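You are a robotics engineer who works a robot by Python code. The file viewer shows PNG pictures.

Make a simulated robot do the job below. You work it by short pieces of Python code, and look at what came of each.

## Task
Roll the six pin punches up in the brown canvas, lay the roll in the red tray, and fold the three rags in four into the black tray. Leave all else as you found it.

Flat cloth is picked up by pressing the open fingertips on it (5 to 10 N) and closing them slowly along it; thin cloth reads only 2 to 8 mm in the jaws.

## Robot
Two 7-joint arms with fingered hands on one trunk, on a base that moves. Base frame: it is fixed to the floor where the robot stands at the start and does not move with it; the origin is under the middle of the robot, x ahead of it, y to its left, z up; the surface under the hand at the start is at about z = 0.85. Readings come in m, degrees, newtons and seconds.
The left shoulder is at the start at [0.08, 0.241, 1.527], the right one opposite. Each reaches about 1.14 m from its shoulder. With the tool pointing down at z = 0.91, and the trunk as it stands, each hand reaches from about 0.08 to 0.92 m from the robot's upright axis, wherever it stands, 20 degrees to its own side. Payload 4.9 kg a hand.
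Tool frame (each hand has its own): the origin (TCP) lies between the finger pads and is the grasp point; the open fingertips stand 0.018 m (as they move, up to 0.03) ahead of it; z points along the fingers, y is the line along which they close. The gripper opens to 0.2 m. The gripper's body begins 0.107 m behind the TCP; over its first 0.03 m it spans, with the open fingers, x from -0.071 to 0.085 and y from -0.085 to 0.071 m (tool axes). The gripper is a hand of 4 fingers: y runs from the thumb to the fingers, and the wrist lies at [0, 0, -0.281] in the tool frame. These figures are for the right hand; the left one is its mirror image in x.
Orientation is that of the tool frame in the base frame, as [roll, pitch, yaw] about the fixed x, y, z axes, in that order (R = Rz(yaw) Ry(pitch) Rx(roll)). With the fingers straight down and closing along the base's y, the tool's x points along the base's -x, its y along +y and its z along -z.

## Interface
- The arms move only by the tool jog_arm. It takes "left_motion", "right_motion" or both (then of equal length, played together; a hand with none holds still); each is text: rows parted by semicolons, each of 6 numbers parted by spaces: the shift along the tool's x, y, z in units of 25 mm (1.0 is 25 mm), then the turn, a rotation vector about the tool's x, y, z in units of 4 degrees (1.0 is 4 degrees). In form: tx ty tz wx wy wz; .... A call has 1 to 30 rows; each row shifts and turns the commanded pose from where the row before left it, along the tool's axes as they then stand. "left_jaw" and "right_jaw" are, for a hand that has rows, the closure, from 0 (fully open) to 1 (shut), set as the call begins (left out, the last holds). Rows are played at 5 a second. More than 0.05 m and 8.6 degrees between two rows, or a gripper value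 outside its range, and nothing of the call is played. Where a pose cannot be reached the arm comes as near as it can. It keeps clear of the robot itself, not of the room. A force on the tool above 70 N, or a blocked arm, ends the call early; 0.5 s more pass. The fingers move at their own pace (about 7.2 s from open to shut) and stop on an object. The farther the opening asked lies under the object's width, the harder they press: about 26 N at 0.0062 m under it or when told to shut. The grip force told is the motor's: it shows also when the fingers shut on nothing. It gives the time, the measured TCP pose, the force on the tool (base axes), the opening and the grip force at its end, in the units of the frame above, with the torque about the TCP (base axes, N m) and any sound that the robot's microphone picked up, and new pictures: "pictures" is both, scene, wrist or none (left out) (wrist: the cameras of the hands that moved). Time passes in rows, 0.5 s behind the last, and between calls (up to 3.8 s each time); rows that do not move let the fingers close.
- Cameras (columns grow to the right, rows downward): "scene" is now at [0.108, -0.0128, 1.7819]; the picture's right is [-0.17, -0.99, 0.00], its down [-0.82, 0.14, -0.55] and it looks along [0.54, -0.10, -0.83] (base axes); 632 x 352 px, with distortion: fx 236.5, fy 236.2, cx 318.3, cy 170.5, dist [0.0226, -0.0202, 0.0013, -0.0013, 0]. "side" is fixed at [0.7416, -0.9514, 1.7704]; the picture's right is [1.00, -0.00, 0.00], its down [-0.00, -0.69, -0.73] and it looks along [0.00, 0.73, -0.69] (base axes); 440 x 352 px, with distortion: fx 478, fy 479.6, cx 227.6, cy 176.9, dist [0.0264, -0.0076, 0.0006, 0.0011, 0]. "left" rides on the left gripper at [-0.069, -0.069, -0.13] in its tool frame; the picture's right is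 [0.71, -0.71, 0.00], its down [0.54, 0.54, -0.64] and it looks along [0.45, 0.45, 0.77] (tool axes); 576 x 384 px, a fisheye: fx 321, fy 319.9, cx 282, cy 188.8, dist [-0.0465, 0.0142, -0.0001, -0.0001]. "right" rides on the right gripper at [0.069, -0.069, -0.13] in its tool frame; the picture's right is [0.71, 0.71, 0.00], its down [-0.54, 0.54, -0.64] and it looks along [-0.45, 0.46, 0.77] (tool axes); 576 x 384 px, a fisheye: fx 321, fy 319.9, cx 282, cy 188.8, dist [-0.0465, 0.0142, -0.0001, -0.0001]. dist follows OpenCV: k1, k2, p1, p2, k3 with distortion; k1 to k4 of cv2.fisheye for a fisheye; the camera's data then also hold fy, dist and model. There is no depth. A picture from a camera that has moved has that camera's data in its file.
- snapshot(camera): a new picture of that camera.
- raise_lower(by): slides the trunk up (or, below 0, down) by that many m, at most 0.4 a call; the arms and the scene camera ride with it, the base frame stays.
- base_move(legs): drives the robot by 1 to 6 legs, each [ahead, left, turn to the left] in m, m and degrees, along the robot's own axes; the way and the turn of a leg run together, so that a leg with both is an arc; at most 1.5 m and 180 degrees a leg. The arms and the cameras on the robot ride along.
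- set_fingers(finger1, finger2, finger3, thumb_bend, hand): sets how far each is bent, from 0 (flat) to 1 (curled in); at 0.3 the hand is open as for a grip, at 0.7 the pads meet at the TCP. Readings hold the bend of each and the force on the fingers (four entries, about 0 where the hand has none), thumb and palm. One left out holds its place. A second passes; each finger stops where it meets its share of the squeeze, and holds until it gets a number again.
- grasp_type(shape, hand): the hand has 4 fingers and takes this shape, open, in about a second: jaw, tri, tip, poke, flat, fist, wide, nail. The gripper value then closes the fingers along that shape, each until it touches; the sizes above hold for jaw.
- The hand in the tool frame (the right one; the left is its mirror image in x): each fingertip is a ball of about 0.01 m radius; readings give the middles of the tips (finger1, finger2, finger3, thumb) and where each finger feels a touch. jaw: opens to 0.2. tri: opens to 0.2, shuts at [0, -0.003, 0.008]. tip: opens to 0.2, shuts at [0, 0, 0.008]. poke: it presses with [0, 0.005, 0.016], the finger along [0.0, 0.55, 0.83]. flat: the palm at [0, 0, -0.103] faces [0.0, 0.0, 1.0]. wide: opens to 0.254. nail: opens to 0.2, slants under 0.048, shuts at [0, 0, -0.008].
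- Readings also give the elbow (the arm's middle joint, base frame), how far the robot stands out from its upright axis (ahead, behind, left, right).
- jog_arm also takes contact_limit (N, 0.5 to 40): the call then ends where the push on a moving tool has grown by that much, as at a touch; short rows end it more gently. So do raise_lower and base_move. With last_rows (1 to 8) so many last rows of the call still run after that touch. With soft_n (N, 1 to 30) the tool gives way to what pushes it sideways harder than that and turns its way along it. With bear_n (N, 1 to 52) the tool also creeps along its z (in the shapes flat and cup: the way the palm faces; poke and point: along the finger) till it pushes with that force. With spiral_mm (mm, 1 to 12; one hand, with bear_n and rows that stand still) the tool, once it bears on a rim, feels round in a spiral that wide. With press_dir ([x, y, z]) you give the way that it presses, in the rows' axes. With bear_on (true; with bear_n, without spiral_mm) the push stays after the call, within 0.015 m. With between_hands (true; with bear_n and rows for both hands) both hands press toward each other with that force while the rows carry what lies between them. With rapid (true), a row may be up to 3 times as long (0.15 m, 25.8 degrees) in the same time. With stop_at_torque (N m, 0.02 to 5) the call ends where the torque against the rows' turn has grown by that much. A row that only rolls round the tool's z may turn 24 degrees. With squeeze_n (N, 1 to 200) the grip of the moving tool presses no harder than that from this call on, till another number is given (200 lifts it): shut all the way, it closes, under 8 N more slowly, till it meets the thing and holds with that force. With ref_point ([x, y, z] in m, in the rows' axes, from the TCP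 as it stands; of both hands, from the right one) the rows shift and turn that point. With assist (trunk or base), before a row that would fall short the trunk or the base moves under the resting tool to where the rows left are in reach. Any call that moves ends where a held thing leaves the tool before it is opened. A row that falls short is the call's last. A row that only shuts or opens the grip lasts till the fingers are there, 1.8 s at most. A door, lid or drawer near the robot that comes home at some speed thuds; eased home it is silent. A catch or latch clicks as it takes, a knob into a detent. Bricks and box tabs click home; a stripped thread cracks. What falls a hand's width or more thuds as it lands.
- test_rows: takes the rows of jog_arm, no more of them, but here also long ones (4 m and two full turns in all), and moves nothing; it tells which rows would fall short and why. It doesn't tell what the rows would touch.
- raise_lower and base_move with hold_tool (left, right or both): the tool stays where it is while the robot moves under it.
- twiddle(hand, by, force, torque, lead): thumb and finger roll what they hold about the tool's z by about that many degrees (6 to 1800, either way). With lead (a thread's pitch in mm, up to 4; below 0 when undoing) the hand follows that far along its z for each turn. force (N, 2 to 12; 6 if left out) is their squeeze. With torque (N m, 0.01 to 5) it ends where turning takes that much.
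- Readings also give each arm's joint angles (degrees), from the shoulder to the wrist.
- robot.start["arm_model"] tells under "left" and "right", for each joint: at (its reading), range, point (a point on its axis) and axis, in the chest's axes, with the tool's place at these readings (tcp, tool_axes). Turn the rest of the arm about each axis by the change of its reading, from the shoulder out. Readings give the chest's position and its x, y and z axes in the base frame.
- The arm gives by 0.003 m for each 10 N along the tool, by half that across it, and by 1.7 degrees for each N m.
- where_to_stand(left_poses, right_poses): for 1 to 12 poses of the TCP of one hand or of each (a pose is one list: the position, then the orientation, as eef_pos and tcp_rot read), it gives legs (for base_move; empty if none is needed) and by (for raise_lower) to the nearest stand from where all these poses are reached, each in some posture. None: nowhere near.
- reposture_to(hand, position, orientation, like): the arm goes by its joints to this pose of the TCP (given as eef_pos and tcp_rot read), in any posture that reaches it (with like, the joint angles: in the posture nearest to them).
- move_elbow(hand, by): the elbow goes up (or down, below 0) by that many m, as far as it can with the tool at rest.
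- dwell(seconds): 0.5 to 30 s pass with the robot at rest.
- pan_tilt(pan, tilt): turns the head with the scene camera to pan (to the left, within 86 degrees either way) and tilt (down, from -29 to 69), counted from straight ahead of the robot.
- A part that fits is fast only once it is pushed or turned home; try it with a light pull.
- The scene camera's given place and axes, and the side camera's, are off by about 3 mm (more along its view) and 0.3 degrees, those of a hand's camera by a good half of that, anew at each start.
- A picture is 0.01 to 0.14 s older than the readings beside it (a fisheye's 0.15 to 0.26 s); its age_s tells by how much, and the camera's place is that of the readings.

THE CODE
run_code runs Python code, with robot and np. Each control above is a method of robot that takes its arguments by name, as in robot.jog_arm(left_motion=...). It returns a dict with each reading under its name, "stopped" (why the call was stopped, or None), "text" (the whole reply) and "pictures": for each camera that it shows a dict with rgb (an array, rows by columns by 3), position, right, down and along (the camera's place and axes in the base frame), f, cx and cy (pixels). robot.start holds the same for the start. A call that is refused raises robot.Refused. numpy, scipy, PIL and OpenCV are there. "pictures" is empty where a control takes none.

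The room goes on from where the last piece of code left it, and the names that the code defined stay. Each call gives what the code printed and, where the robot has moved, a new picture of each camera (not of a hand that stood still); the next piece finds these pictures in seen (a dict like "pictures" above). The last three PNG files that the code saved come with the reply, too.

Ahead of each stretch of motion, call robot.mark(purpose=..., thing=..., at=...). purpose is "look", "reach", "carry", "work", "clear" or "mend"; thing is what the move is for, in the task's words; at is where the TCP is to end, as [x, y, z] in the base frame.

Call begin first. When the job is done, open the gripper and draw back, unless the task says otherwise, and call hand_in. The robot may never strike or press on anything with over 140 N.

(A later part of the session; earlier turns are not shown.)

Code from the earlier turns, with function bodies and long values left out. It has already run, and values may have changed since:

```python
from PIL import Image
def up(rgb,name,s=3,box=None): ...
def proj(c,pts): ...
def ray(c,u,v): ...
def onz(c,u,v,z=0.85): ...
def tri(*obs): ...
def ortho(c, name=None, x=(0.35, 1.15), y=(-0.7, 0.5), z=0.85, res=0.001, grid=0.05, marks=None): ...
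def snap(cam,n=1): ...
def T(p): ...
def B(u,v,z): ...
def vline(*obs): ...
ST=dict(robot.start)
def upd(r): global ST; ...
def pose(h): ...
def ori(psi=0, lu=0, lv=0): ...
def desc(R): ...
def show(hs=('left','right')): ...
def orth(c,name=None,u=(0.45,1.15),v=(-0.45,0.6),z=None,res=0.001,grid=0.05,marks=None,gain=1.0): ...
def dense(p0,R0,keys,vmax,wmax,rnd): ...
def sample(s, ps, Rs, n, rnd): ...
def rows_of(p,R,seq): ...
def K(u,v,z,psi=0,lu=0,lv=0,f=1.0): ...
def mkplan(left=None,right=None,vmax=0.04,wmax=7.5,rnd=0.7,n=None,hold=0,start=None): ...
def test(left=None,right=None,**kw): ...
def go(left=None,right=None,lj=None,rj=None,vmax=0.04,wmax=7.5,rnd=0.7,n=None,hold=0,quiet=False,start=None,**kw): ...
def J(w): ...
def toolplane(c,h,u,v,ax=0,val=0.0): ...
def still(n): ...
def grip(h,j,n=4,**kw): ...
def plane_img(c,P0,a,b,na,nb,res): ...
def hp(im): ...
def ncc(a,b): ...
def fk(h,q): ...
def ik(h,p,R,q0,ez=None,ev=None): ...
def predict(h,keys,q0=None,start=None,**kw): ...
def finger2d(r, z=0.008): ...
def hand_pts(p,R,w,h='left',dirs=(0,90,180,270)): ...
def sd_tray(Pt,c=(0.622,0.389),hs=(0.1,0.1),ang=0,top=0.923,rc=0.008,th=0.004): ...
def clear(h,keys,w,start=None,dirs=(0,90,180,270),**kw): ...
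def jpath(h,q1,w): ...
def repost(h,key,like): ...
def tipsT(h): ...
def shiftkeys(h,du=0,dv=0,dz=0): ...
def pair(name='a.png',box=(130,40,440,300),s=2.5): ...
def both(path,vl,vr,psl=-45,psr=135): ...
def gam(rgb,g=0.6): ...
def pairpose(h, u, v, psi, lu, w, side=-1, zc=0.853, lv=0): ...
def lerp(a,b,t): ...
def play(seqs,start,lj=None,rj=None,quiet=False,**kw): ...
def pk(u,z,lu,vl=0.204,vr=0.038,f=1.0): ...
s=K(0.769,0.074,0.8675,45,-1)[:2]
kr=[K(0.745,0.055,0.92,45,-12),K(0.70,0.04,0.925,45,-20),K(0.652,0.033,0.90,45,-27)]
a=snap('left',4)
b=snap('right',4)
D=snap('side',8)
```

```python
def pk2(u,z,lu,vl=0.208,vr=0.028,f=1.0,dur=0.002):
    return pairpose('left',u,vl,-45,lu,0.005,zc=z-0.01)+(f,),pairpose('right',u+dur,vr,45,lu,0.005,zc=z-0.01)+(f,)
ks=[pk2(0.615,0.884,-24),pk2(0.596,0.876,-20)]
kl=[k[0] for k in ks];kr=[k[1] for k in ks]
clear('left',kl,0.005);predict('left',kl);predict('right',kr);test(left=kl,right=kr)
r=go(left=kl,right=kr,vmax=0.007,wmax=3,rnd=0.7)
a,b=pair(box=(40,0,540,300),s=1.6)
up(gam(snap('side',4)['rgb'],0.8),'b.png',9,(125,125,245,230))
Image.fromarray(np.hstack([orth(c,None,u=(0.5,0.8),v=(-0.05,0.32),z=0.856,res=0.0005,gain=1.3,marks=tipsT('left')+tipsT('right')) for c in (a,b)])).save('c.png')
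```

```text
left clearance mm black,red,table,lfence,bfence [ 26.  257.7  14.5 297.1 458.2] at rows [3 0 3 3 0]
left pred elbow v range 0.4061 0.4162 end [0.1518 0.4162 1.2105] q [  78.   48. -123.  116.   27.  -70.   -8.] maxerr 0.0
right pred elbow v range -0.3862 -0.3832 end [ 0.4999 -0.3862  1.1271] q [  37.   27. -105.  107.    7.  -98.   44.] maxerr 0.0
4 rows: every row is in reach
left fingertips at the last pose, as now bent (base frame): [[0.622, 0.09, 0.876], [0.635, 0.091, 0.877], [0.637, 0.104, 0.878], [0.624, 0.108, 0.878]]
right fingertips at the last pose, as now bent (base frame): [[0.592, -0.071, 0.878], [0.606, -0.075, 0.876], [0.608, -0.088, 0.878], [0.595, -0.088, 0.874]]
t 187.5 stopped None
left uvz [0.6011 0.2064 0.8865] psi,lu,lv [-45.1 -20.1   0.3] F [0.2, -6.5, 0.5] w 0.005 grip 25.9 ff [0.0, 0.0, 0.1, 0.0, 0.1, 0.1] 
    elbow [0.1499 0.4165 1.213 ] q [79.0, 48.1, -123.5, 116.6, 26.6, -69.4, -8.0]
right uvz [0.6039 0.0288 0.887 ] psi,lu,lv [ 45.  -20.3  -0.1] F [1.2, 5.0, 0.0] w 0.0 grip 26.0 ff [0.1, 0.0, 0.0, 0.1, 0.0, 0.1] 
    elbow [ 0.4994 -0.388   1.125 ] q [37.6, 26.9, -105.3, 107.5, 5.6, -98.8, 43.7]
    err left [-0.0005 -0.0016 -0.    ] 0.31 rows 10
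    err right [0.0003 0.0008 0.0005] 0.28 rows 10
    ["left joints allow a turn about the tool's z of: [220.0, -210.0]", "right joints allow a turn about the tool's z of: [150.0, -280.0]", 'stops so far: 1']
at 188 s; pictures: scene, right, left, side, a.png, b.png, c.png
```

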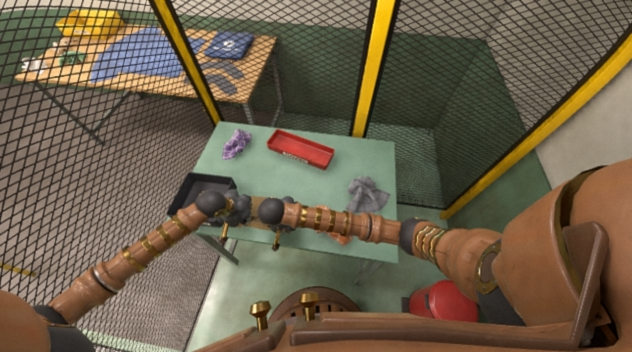

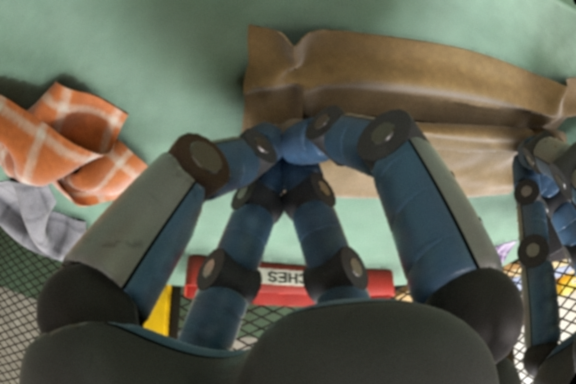

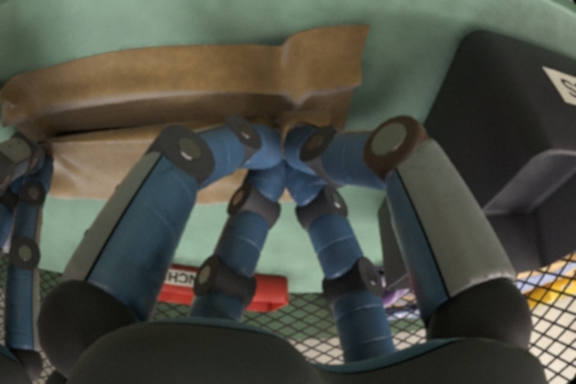

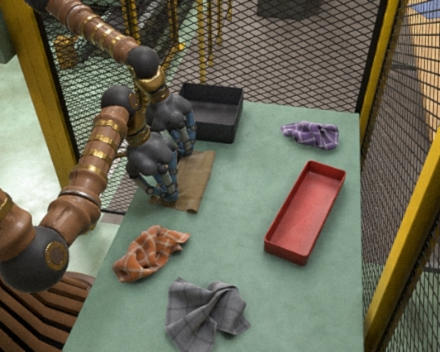

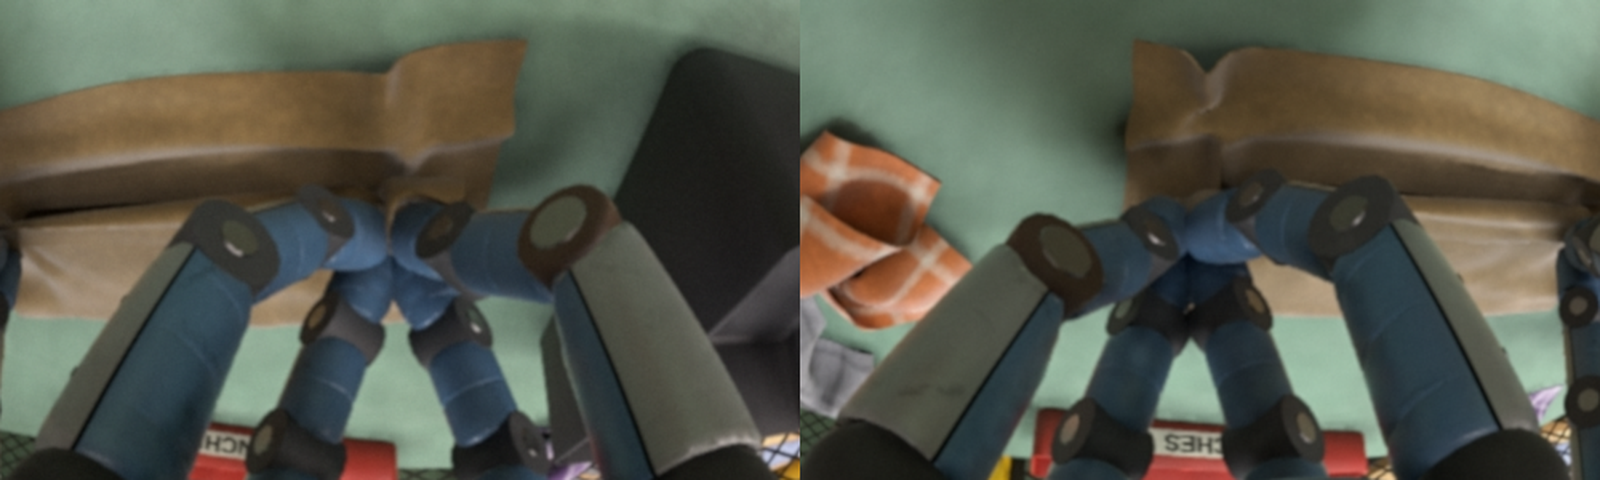

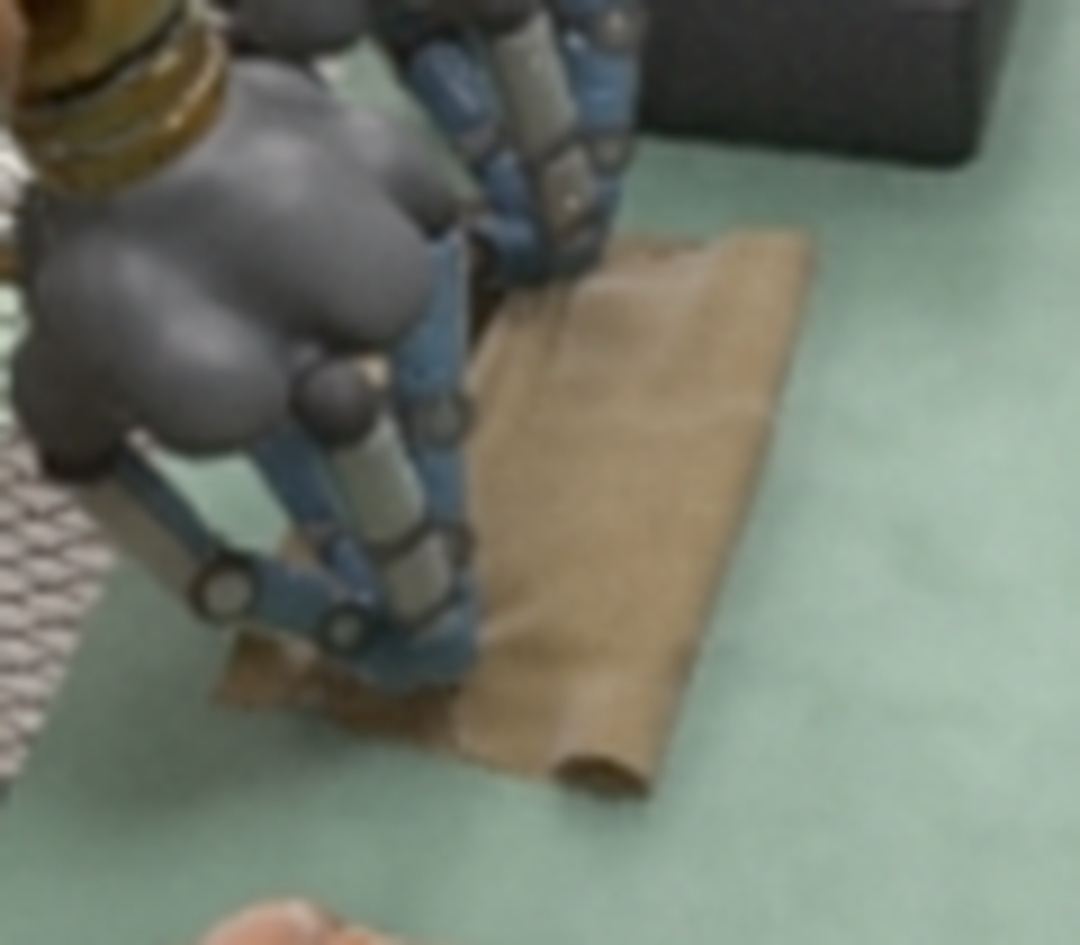

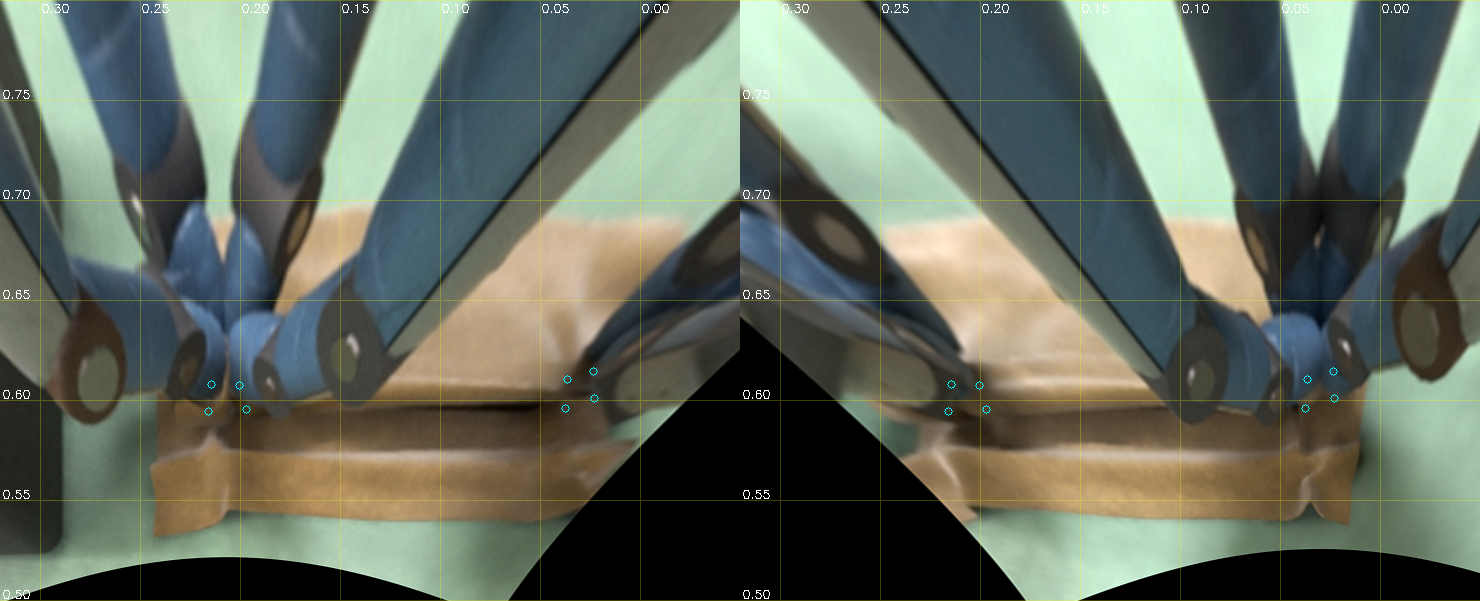

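```python
ks=[pk2(0.588,0.872,-15,0.2075,0.0275),pk2(0.587,0.866,-12,0.2075,0.0275)]
kl=[k[0] for k in ks];kr=[k[1] for k in ks]
r=go(left=kl,right=kr,vmax=0.004,wmax=3,rnd=0.5)
CM={'left':kl[-1][:2],'right':kr[-1][:2]}
a,b=pair(box=(40,0,540,300),s=1.6)
Image.fromarray(np.hstack([orth(c,None,u=(0.5,0.8),v=(-0.05,0.32),z=0.856,res=0.0005,gain=1.3,marks=tipsT('left')+tipsT('right')) for c in (a,b)])).save('c.png')
```

```text
t 189.2 stopped None
left uvz [0.5941 0.207  0.8768] psi,lu,lv [-45.  -11.6   0.3] F [-2.0, -7.3, 1.7] w 0.005 grip 26.1 ff [0.1, 0.0, 0.1, 0.0, 0.0, 0.1] 
    elbow [0.1825 0.4163 1.214 ] q [73.5, 47.9, -119.0, 113.0, 33.9, -76.2, -9.3]
right uvz [0.5952 0.0274 0.8763] psi,lu,lv [ 45.2 -11.8  -0.1] F [0.9, 6.4, 2.0] w 0.0 grip 26.2 ff [0.1, 0.0, 0.0, 0.1, 0.1, 0.0] 
    elbow [ 0.4932 -0.3871  1.122 ] q [38.2, 25.6, -101.1, 105.7, 13.4, -98.4, 39.6]
    err left [ 0.0001 -0.0005  0.0011] 0.46 rows 6
    err right [-0.0008 -0.0001  0.0006] 0.3 rows 6
    ["left joints allow a turn about the tool's z of: [210.0, -210.0]", "right joints allow a turn about the tool's z of: [220.0, -270.0]", 'stops so far: 1']
at 189 s; pictures: scene, right, left, side, a.png, c.png
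```

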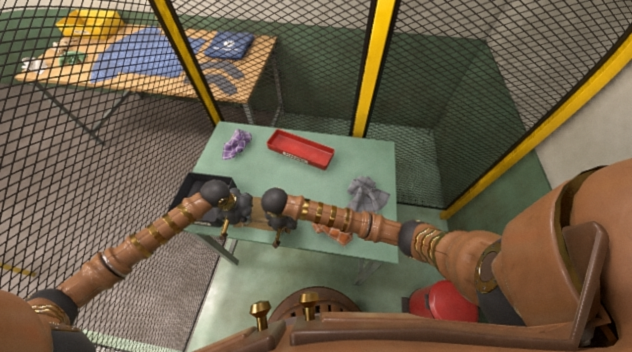

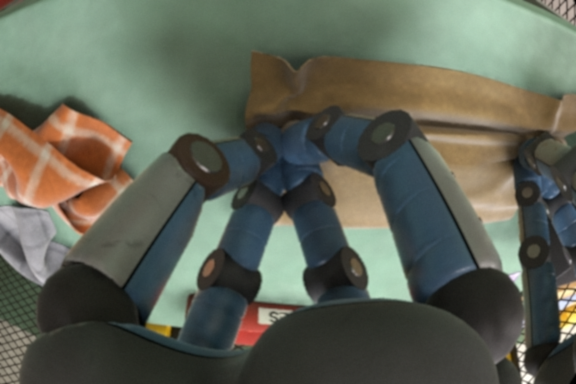

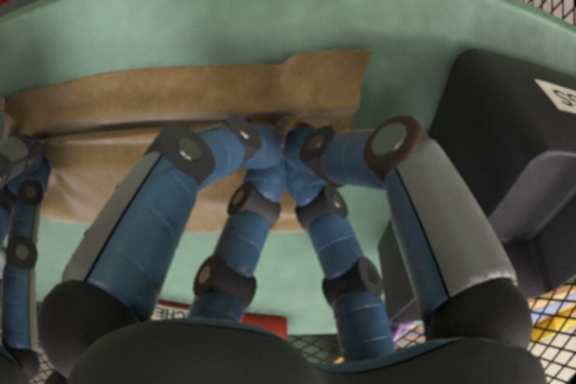

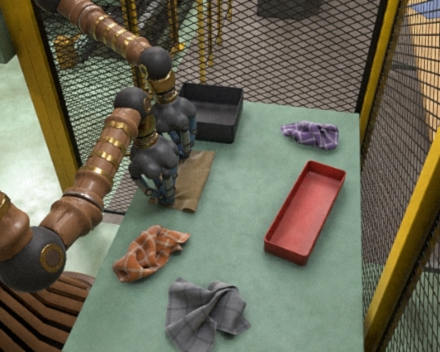

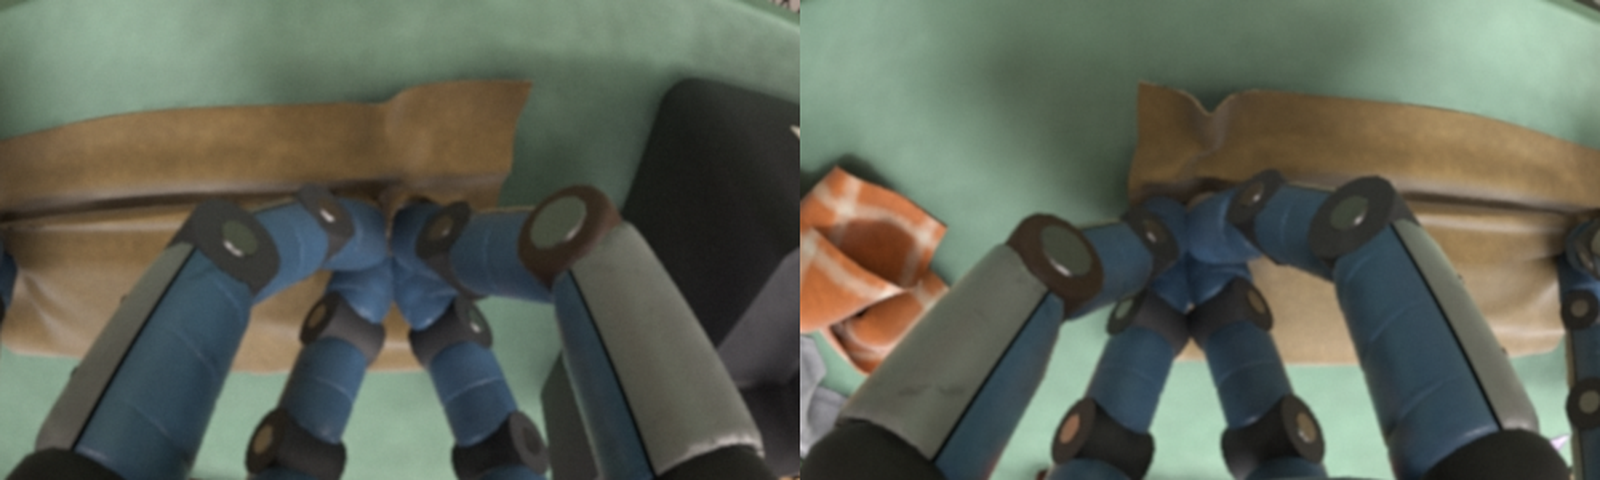

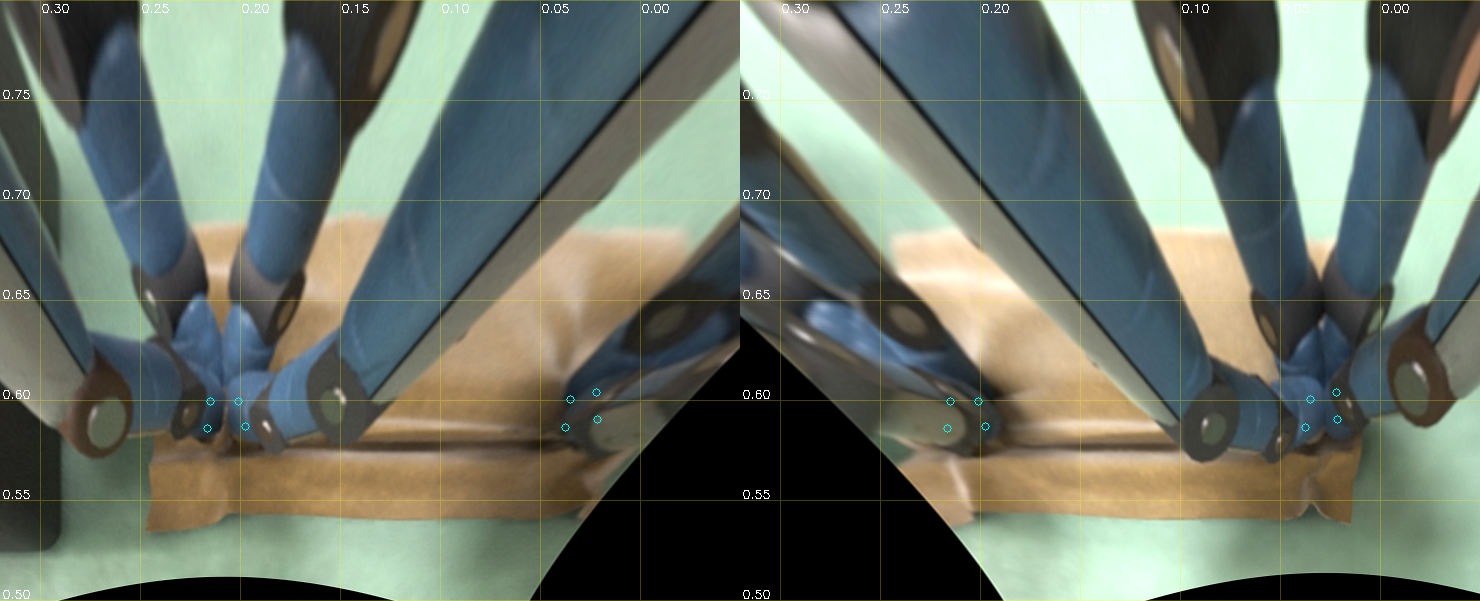

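```python
ks=[pk2(0.617,0.866,-12,0.2075,0.0275)]
kl=[k[0] for k in ks];kr=[k[1] for k in ks]
r=go(left=kl,right=kr,vmax=0.004,wmax=3,rnd=0.5,start=CM)
CM={'left':kl[-1][:2],'right':kr[-1][:2]}
def look2(u=(0.5,0.8)):
    global a,b
    a,b=pair(box=(40,0,540,300),s=1.6)
    up(gam(snap('side',4)['rgb'],0.8),'b.png',9,(125,125,245,230))
    Image.fromarray(np.hstack([orth(c,None,u=u,v=(-0.05,0.32),z=0.856,res=0.0005,gain=1.3,marks=tipsT('left')+tipsT('right')) for c in (a,b)])).save('c.png')
look2()
```

```text
t 191.4 stopped None
left uvz [0.6235 0.2073 0.876 ] psi,lu,lv [-45.  -11.6   0.2] F [-4.3, -7.3, 2.6] w 0.005 grip 26.0 ff [0.0, 0.0, 0.1, 0.0, 0.0, 0.0] 
    elbow [0.2079 0.4108 1.212 ] q [69.1, 47.0, -114.9, 109.1, 35.2, -76.4, -10.3]
right uvz [0.6252 0.0277 0.8758] psi,lu,lv [ 45.2 -11.7   0. ] F [-2.0, 6.5, 1.0] w 0.0 grip 25.6 ff [0.1, 0.1, 0.0, 0.0, 0.0, 0.0] 
    elbow [ 0.5069 -0.3845  1.129 ] q [36.3, 27.3, -97.6, 103.2, 15.5, -96.9, 37.8]
    err left [-0.0005 -0.0002  0.0003] 0.48 rows 9
    err right [-0.0008  0.0002  0.0001] 0.35 rows 9
    ["left joints allow a turn about the tool's z of: [210.0, -220.0]", "right joints allow a turn about the tool's z of: [160.0, -270.0]", 'stops so far: 1']
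at 191 s; pictures: scene, right, left, side, a.png, b.png, c.png
```

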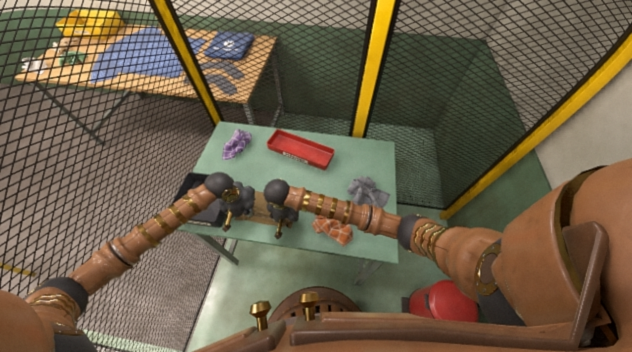

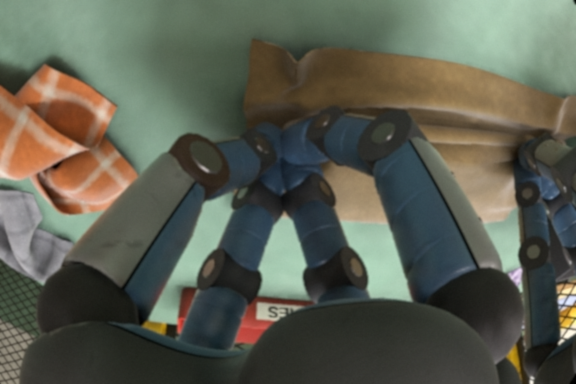

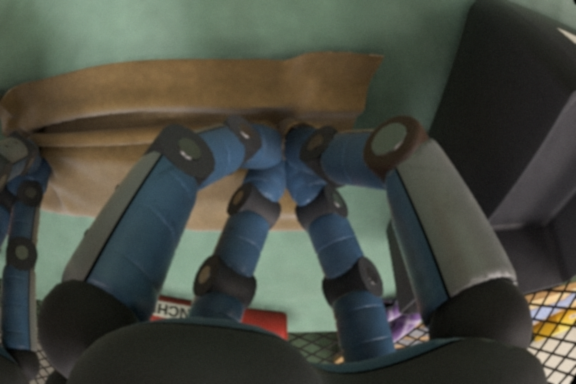

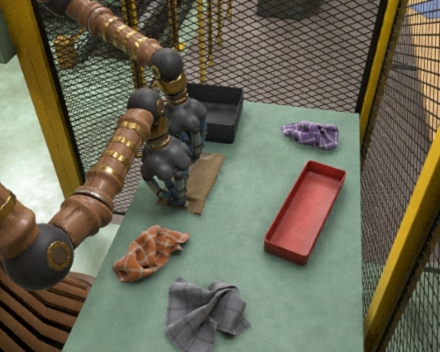

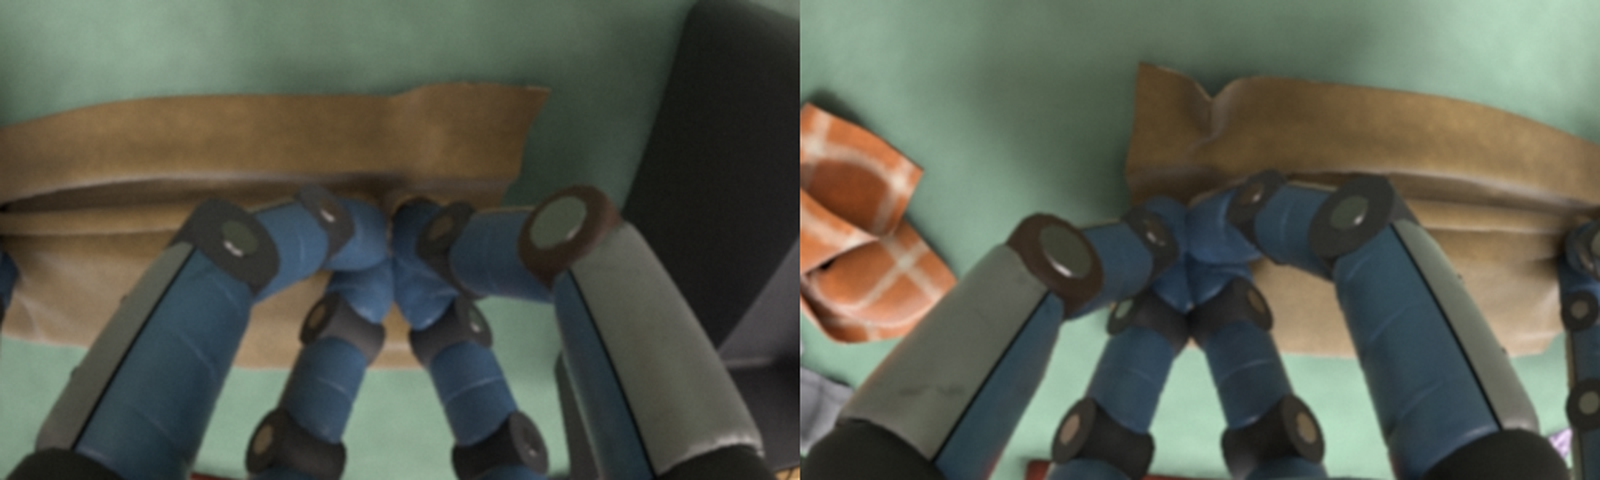

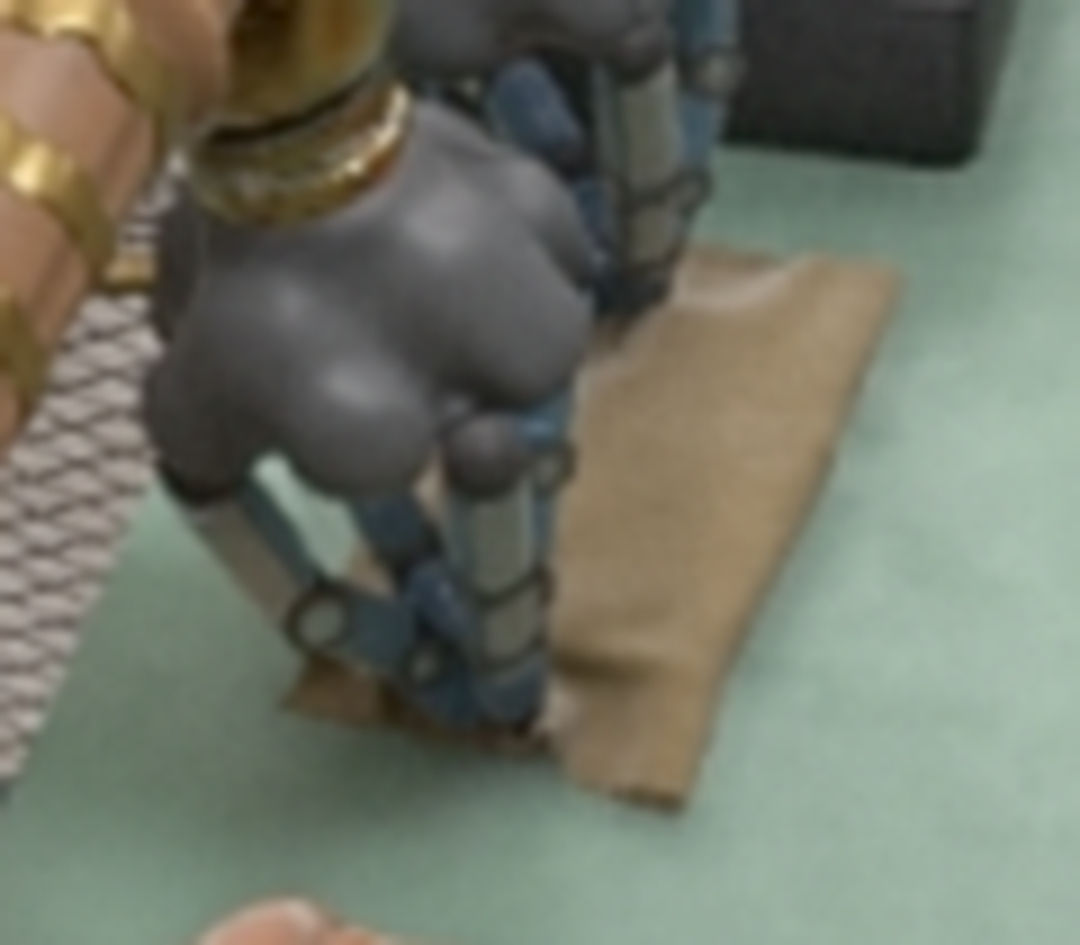

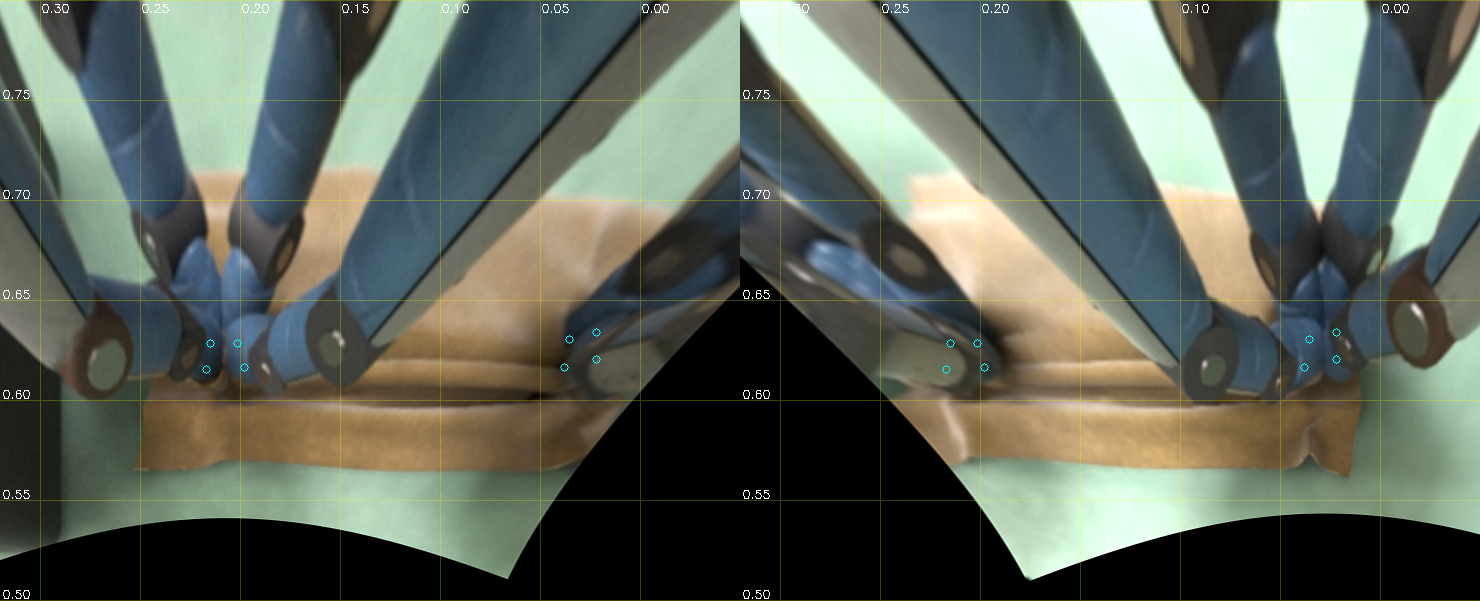

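```python
r=go(left=[CM['left']],right=[CM['right']],start=CM,lj=J(0.024),rj=J(0.024),n=4,rnd=0,quiet=True)
def pw(h,u,v,z,lu,w,psi,f=1.0): return pairpose(h,u,v,psi,lu,w,zc=z-0.01)+(f,)
kl=[pw('left',0.608,0.212,0.888,-15,0.024,-45,0.7),pw('left',0.577,0.215,0.885,-20,0.024,-45),pw('left',0.576,0.215,0.872,-20,0.024,-45,0.6)]
kr=[pw('right',0.608,0.026,0.888,-15,0.024,45,0.7),pw('right',0.577,0.04,0.885,-20,0.024,45),pw('right',0.576,0.04,0.872,-20,0.024,45,0.6)]
r=go(left=kl,right=kr,start=CM,vmax=0.01,wmax=3,rnd=0.5)
look2()
```

```text
t 196.7 stopped None
left uvz [0.5885 0.2174 0.8849] psi,lu,lv [-45.  -19.4  -0.6] F [-0.5, -1.0, 0.6] w 0.0244 grip 0.0 ff [0.0, 0.0, 0.0, 0.1, 0.0, 0.0] 
    elbow [0.14   0.4208 1.218 ] q [80.5, 49.0, -124.8, 117.2, 26.2, -69.7, -8.0]
right uvz [0.5872 0.0381 0.8843] psi,lu,lv [ 45.1 -19.7   0.3] F [-0.9, 0.5, 0.3] w 0.0244 grip 0.0 ff [0.0, 0.0, 0.0, 0.1, 0.1, 0.0] 
    elbow [ 0.4924 -0.377   1.122 ] q [35.1, 25.7, -104.1, 106.7, 5.1, -99.7, 44.3]
    err left [0.0006 0.0024 0.0001] 0.82 rows 11
    err right [-0.0006 -0.0019 -0.0005] 0.43 rows 11
    ["left joints allow a turn about the tool's z of: [220.0, -200.0]", "right joints allow a turn about the tool's z of: [150.0, -280.0]", 'stops so far: 1']
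at 197 s; pictures: scene, right, left, side, a.png, b.png, c.png
```

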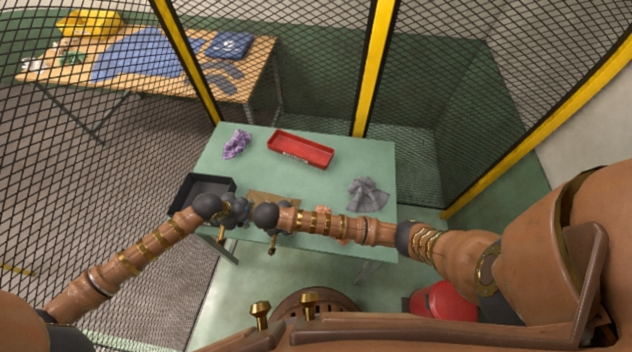

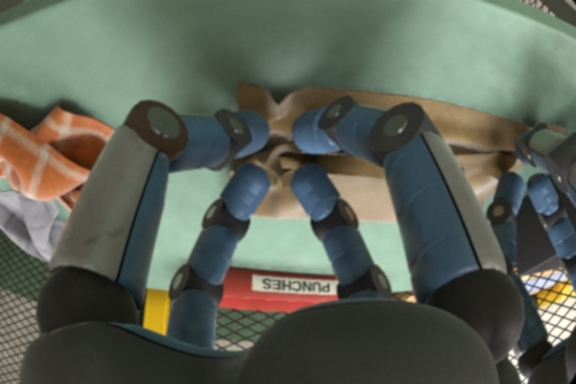

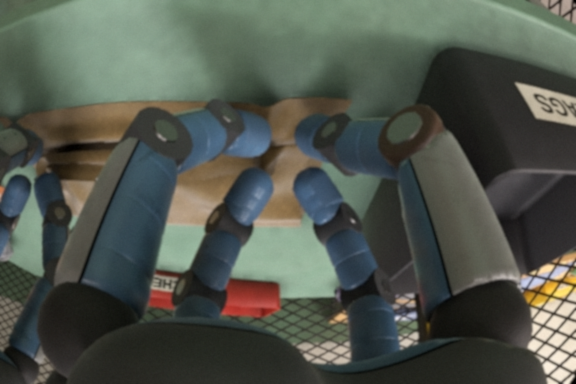

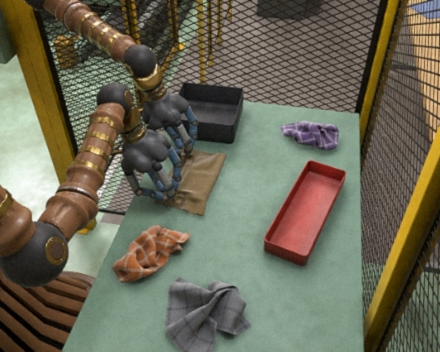

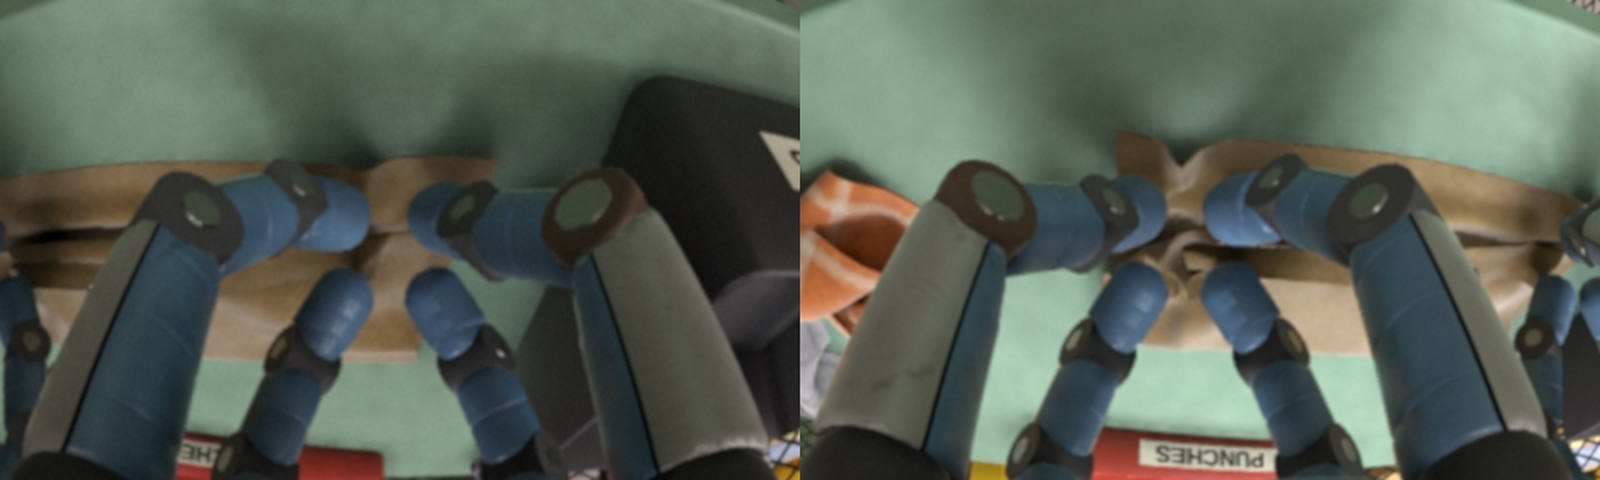

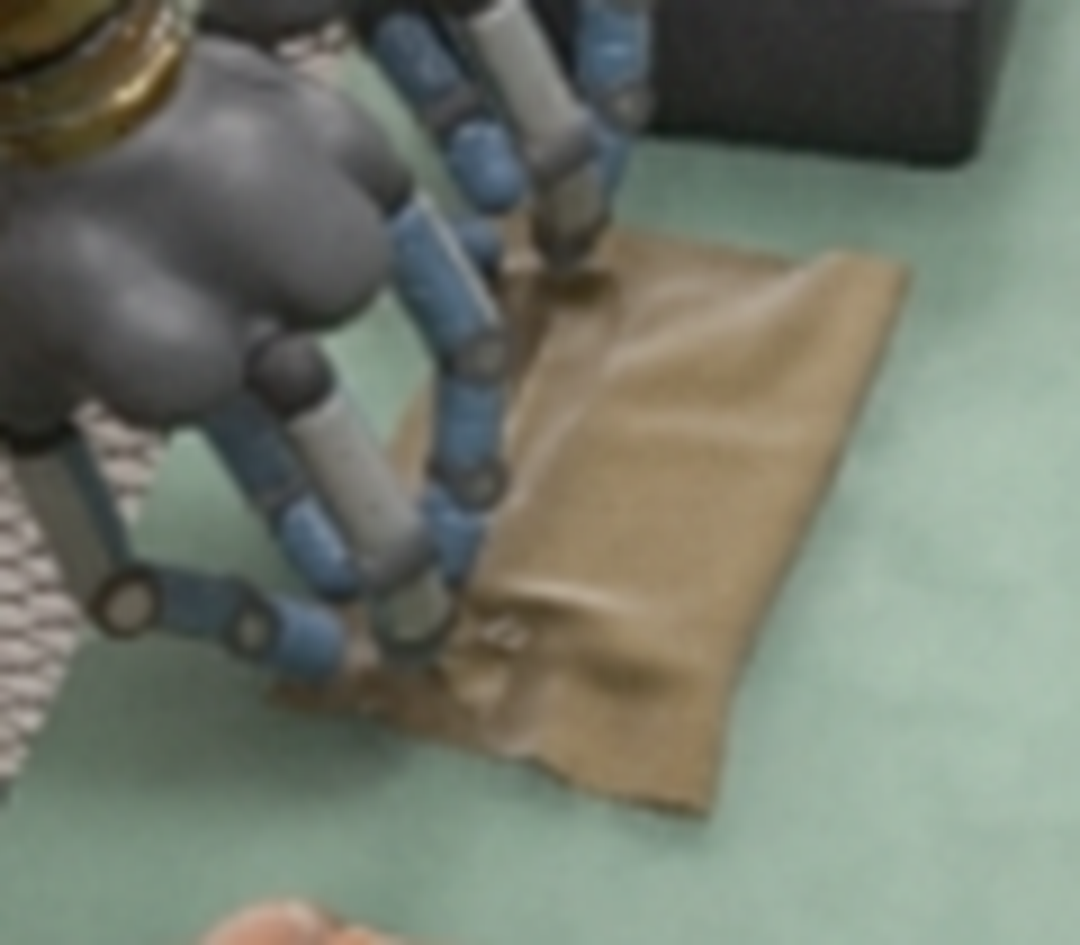

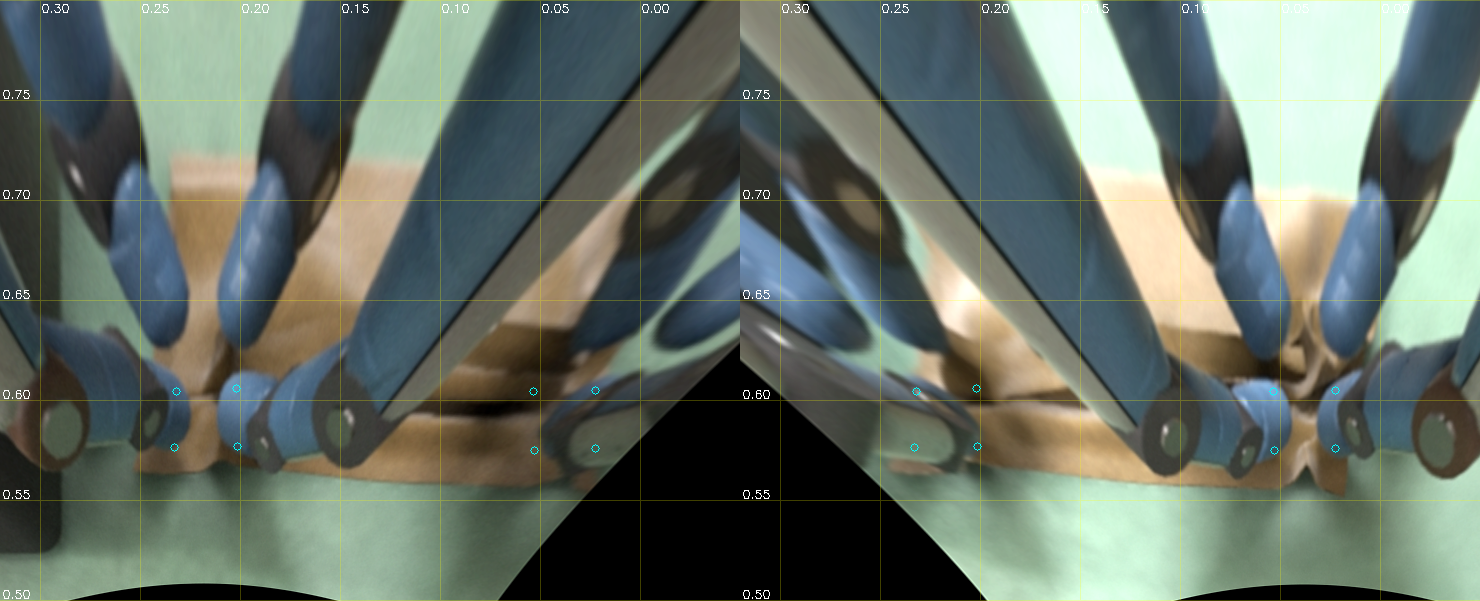

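```python
kl=[pw('left',0.576,0.217,0.8605,-20,0.024,-45,0.7),pw('left',0.548,0.222,0.8605,-20,0.024,-45),pw('left',0.548,0.222,0.885,-20,0.024,-45,1.5)]
kr=[pw('right',0.569,0.038,0.8605,-20,0.024,45,0.7),pw('right',0.543,0.028,0.8605,-20,0.024,45),pw('right',0.543,0.028,0.885,-20,0.024,45,1.5)]
predict('left',kl)
r=go(left=kl,right=kr,vmax=0.006,wmax=3,rnd=0.25)
look2()
```

```text
left pred elbow v range 0.4211 0.4315 end [0.1123 0.4315 1.2296] q [  84.   51. -128.  121.   27.  -69.   -8.] maxerr 0.0
t 199.4 stopped None
left uvz [0.5598 0.2222 0.8975] psi,lu,lv [-44.8 -20.3   0.1] F [0.0, -1.7, -1.5] w 0.0241 grip 0.0 ff [0.1, 0.1, 0.0, 0.0, 0.1, 0.0] 
    elbow [0.1096 0.4316 1.233 ] q [85.1, 51.9, -128.4, 121.7, 25.9, -68.2, -7.2]
right uvz [0.5554 0.0283 0.898 ] psi,lu,lv [ 45.  -20.1  -0.2] F [-1.1, -0.3, -0.5] w 0.0244 grip 0.0 ff [0.0, 0.0, 0.0, 0.0, 0.1, 0.0] 
    elbow [ 0.4881 -0.387   1.12  ] q [38.1, 25.7, -109.7, 111.5, 4.0, -102.5, 47.4]
    err left [-0.0001  0.0002 -0.0003] 0.39 rows 11
    err right [0.0005 0.0003 0.0002] 0.19 rows 11
    ["left joints allow a turn about the tool's z of: [220.0, -200.0]", "right joints allow a turn about the tool's z of: [150.0, -290.0]", 'stops so far: 1']
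at 199 s; pictures: scene, right, left, side, a.png, b.png, c.png
```

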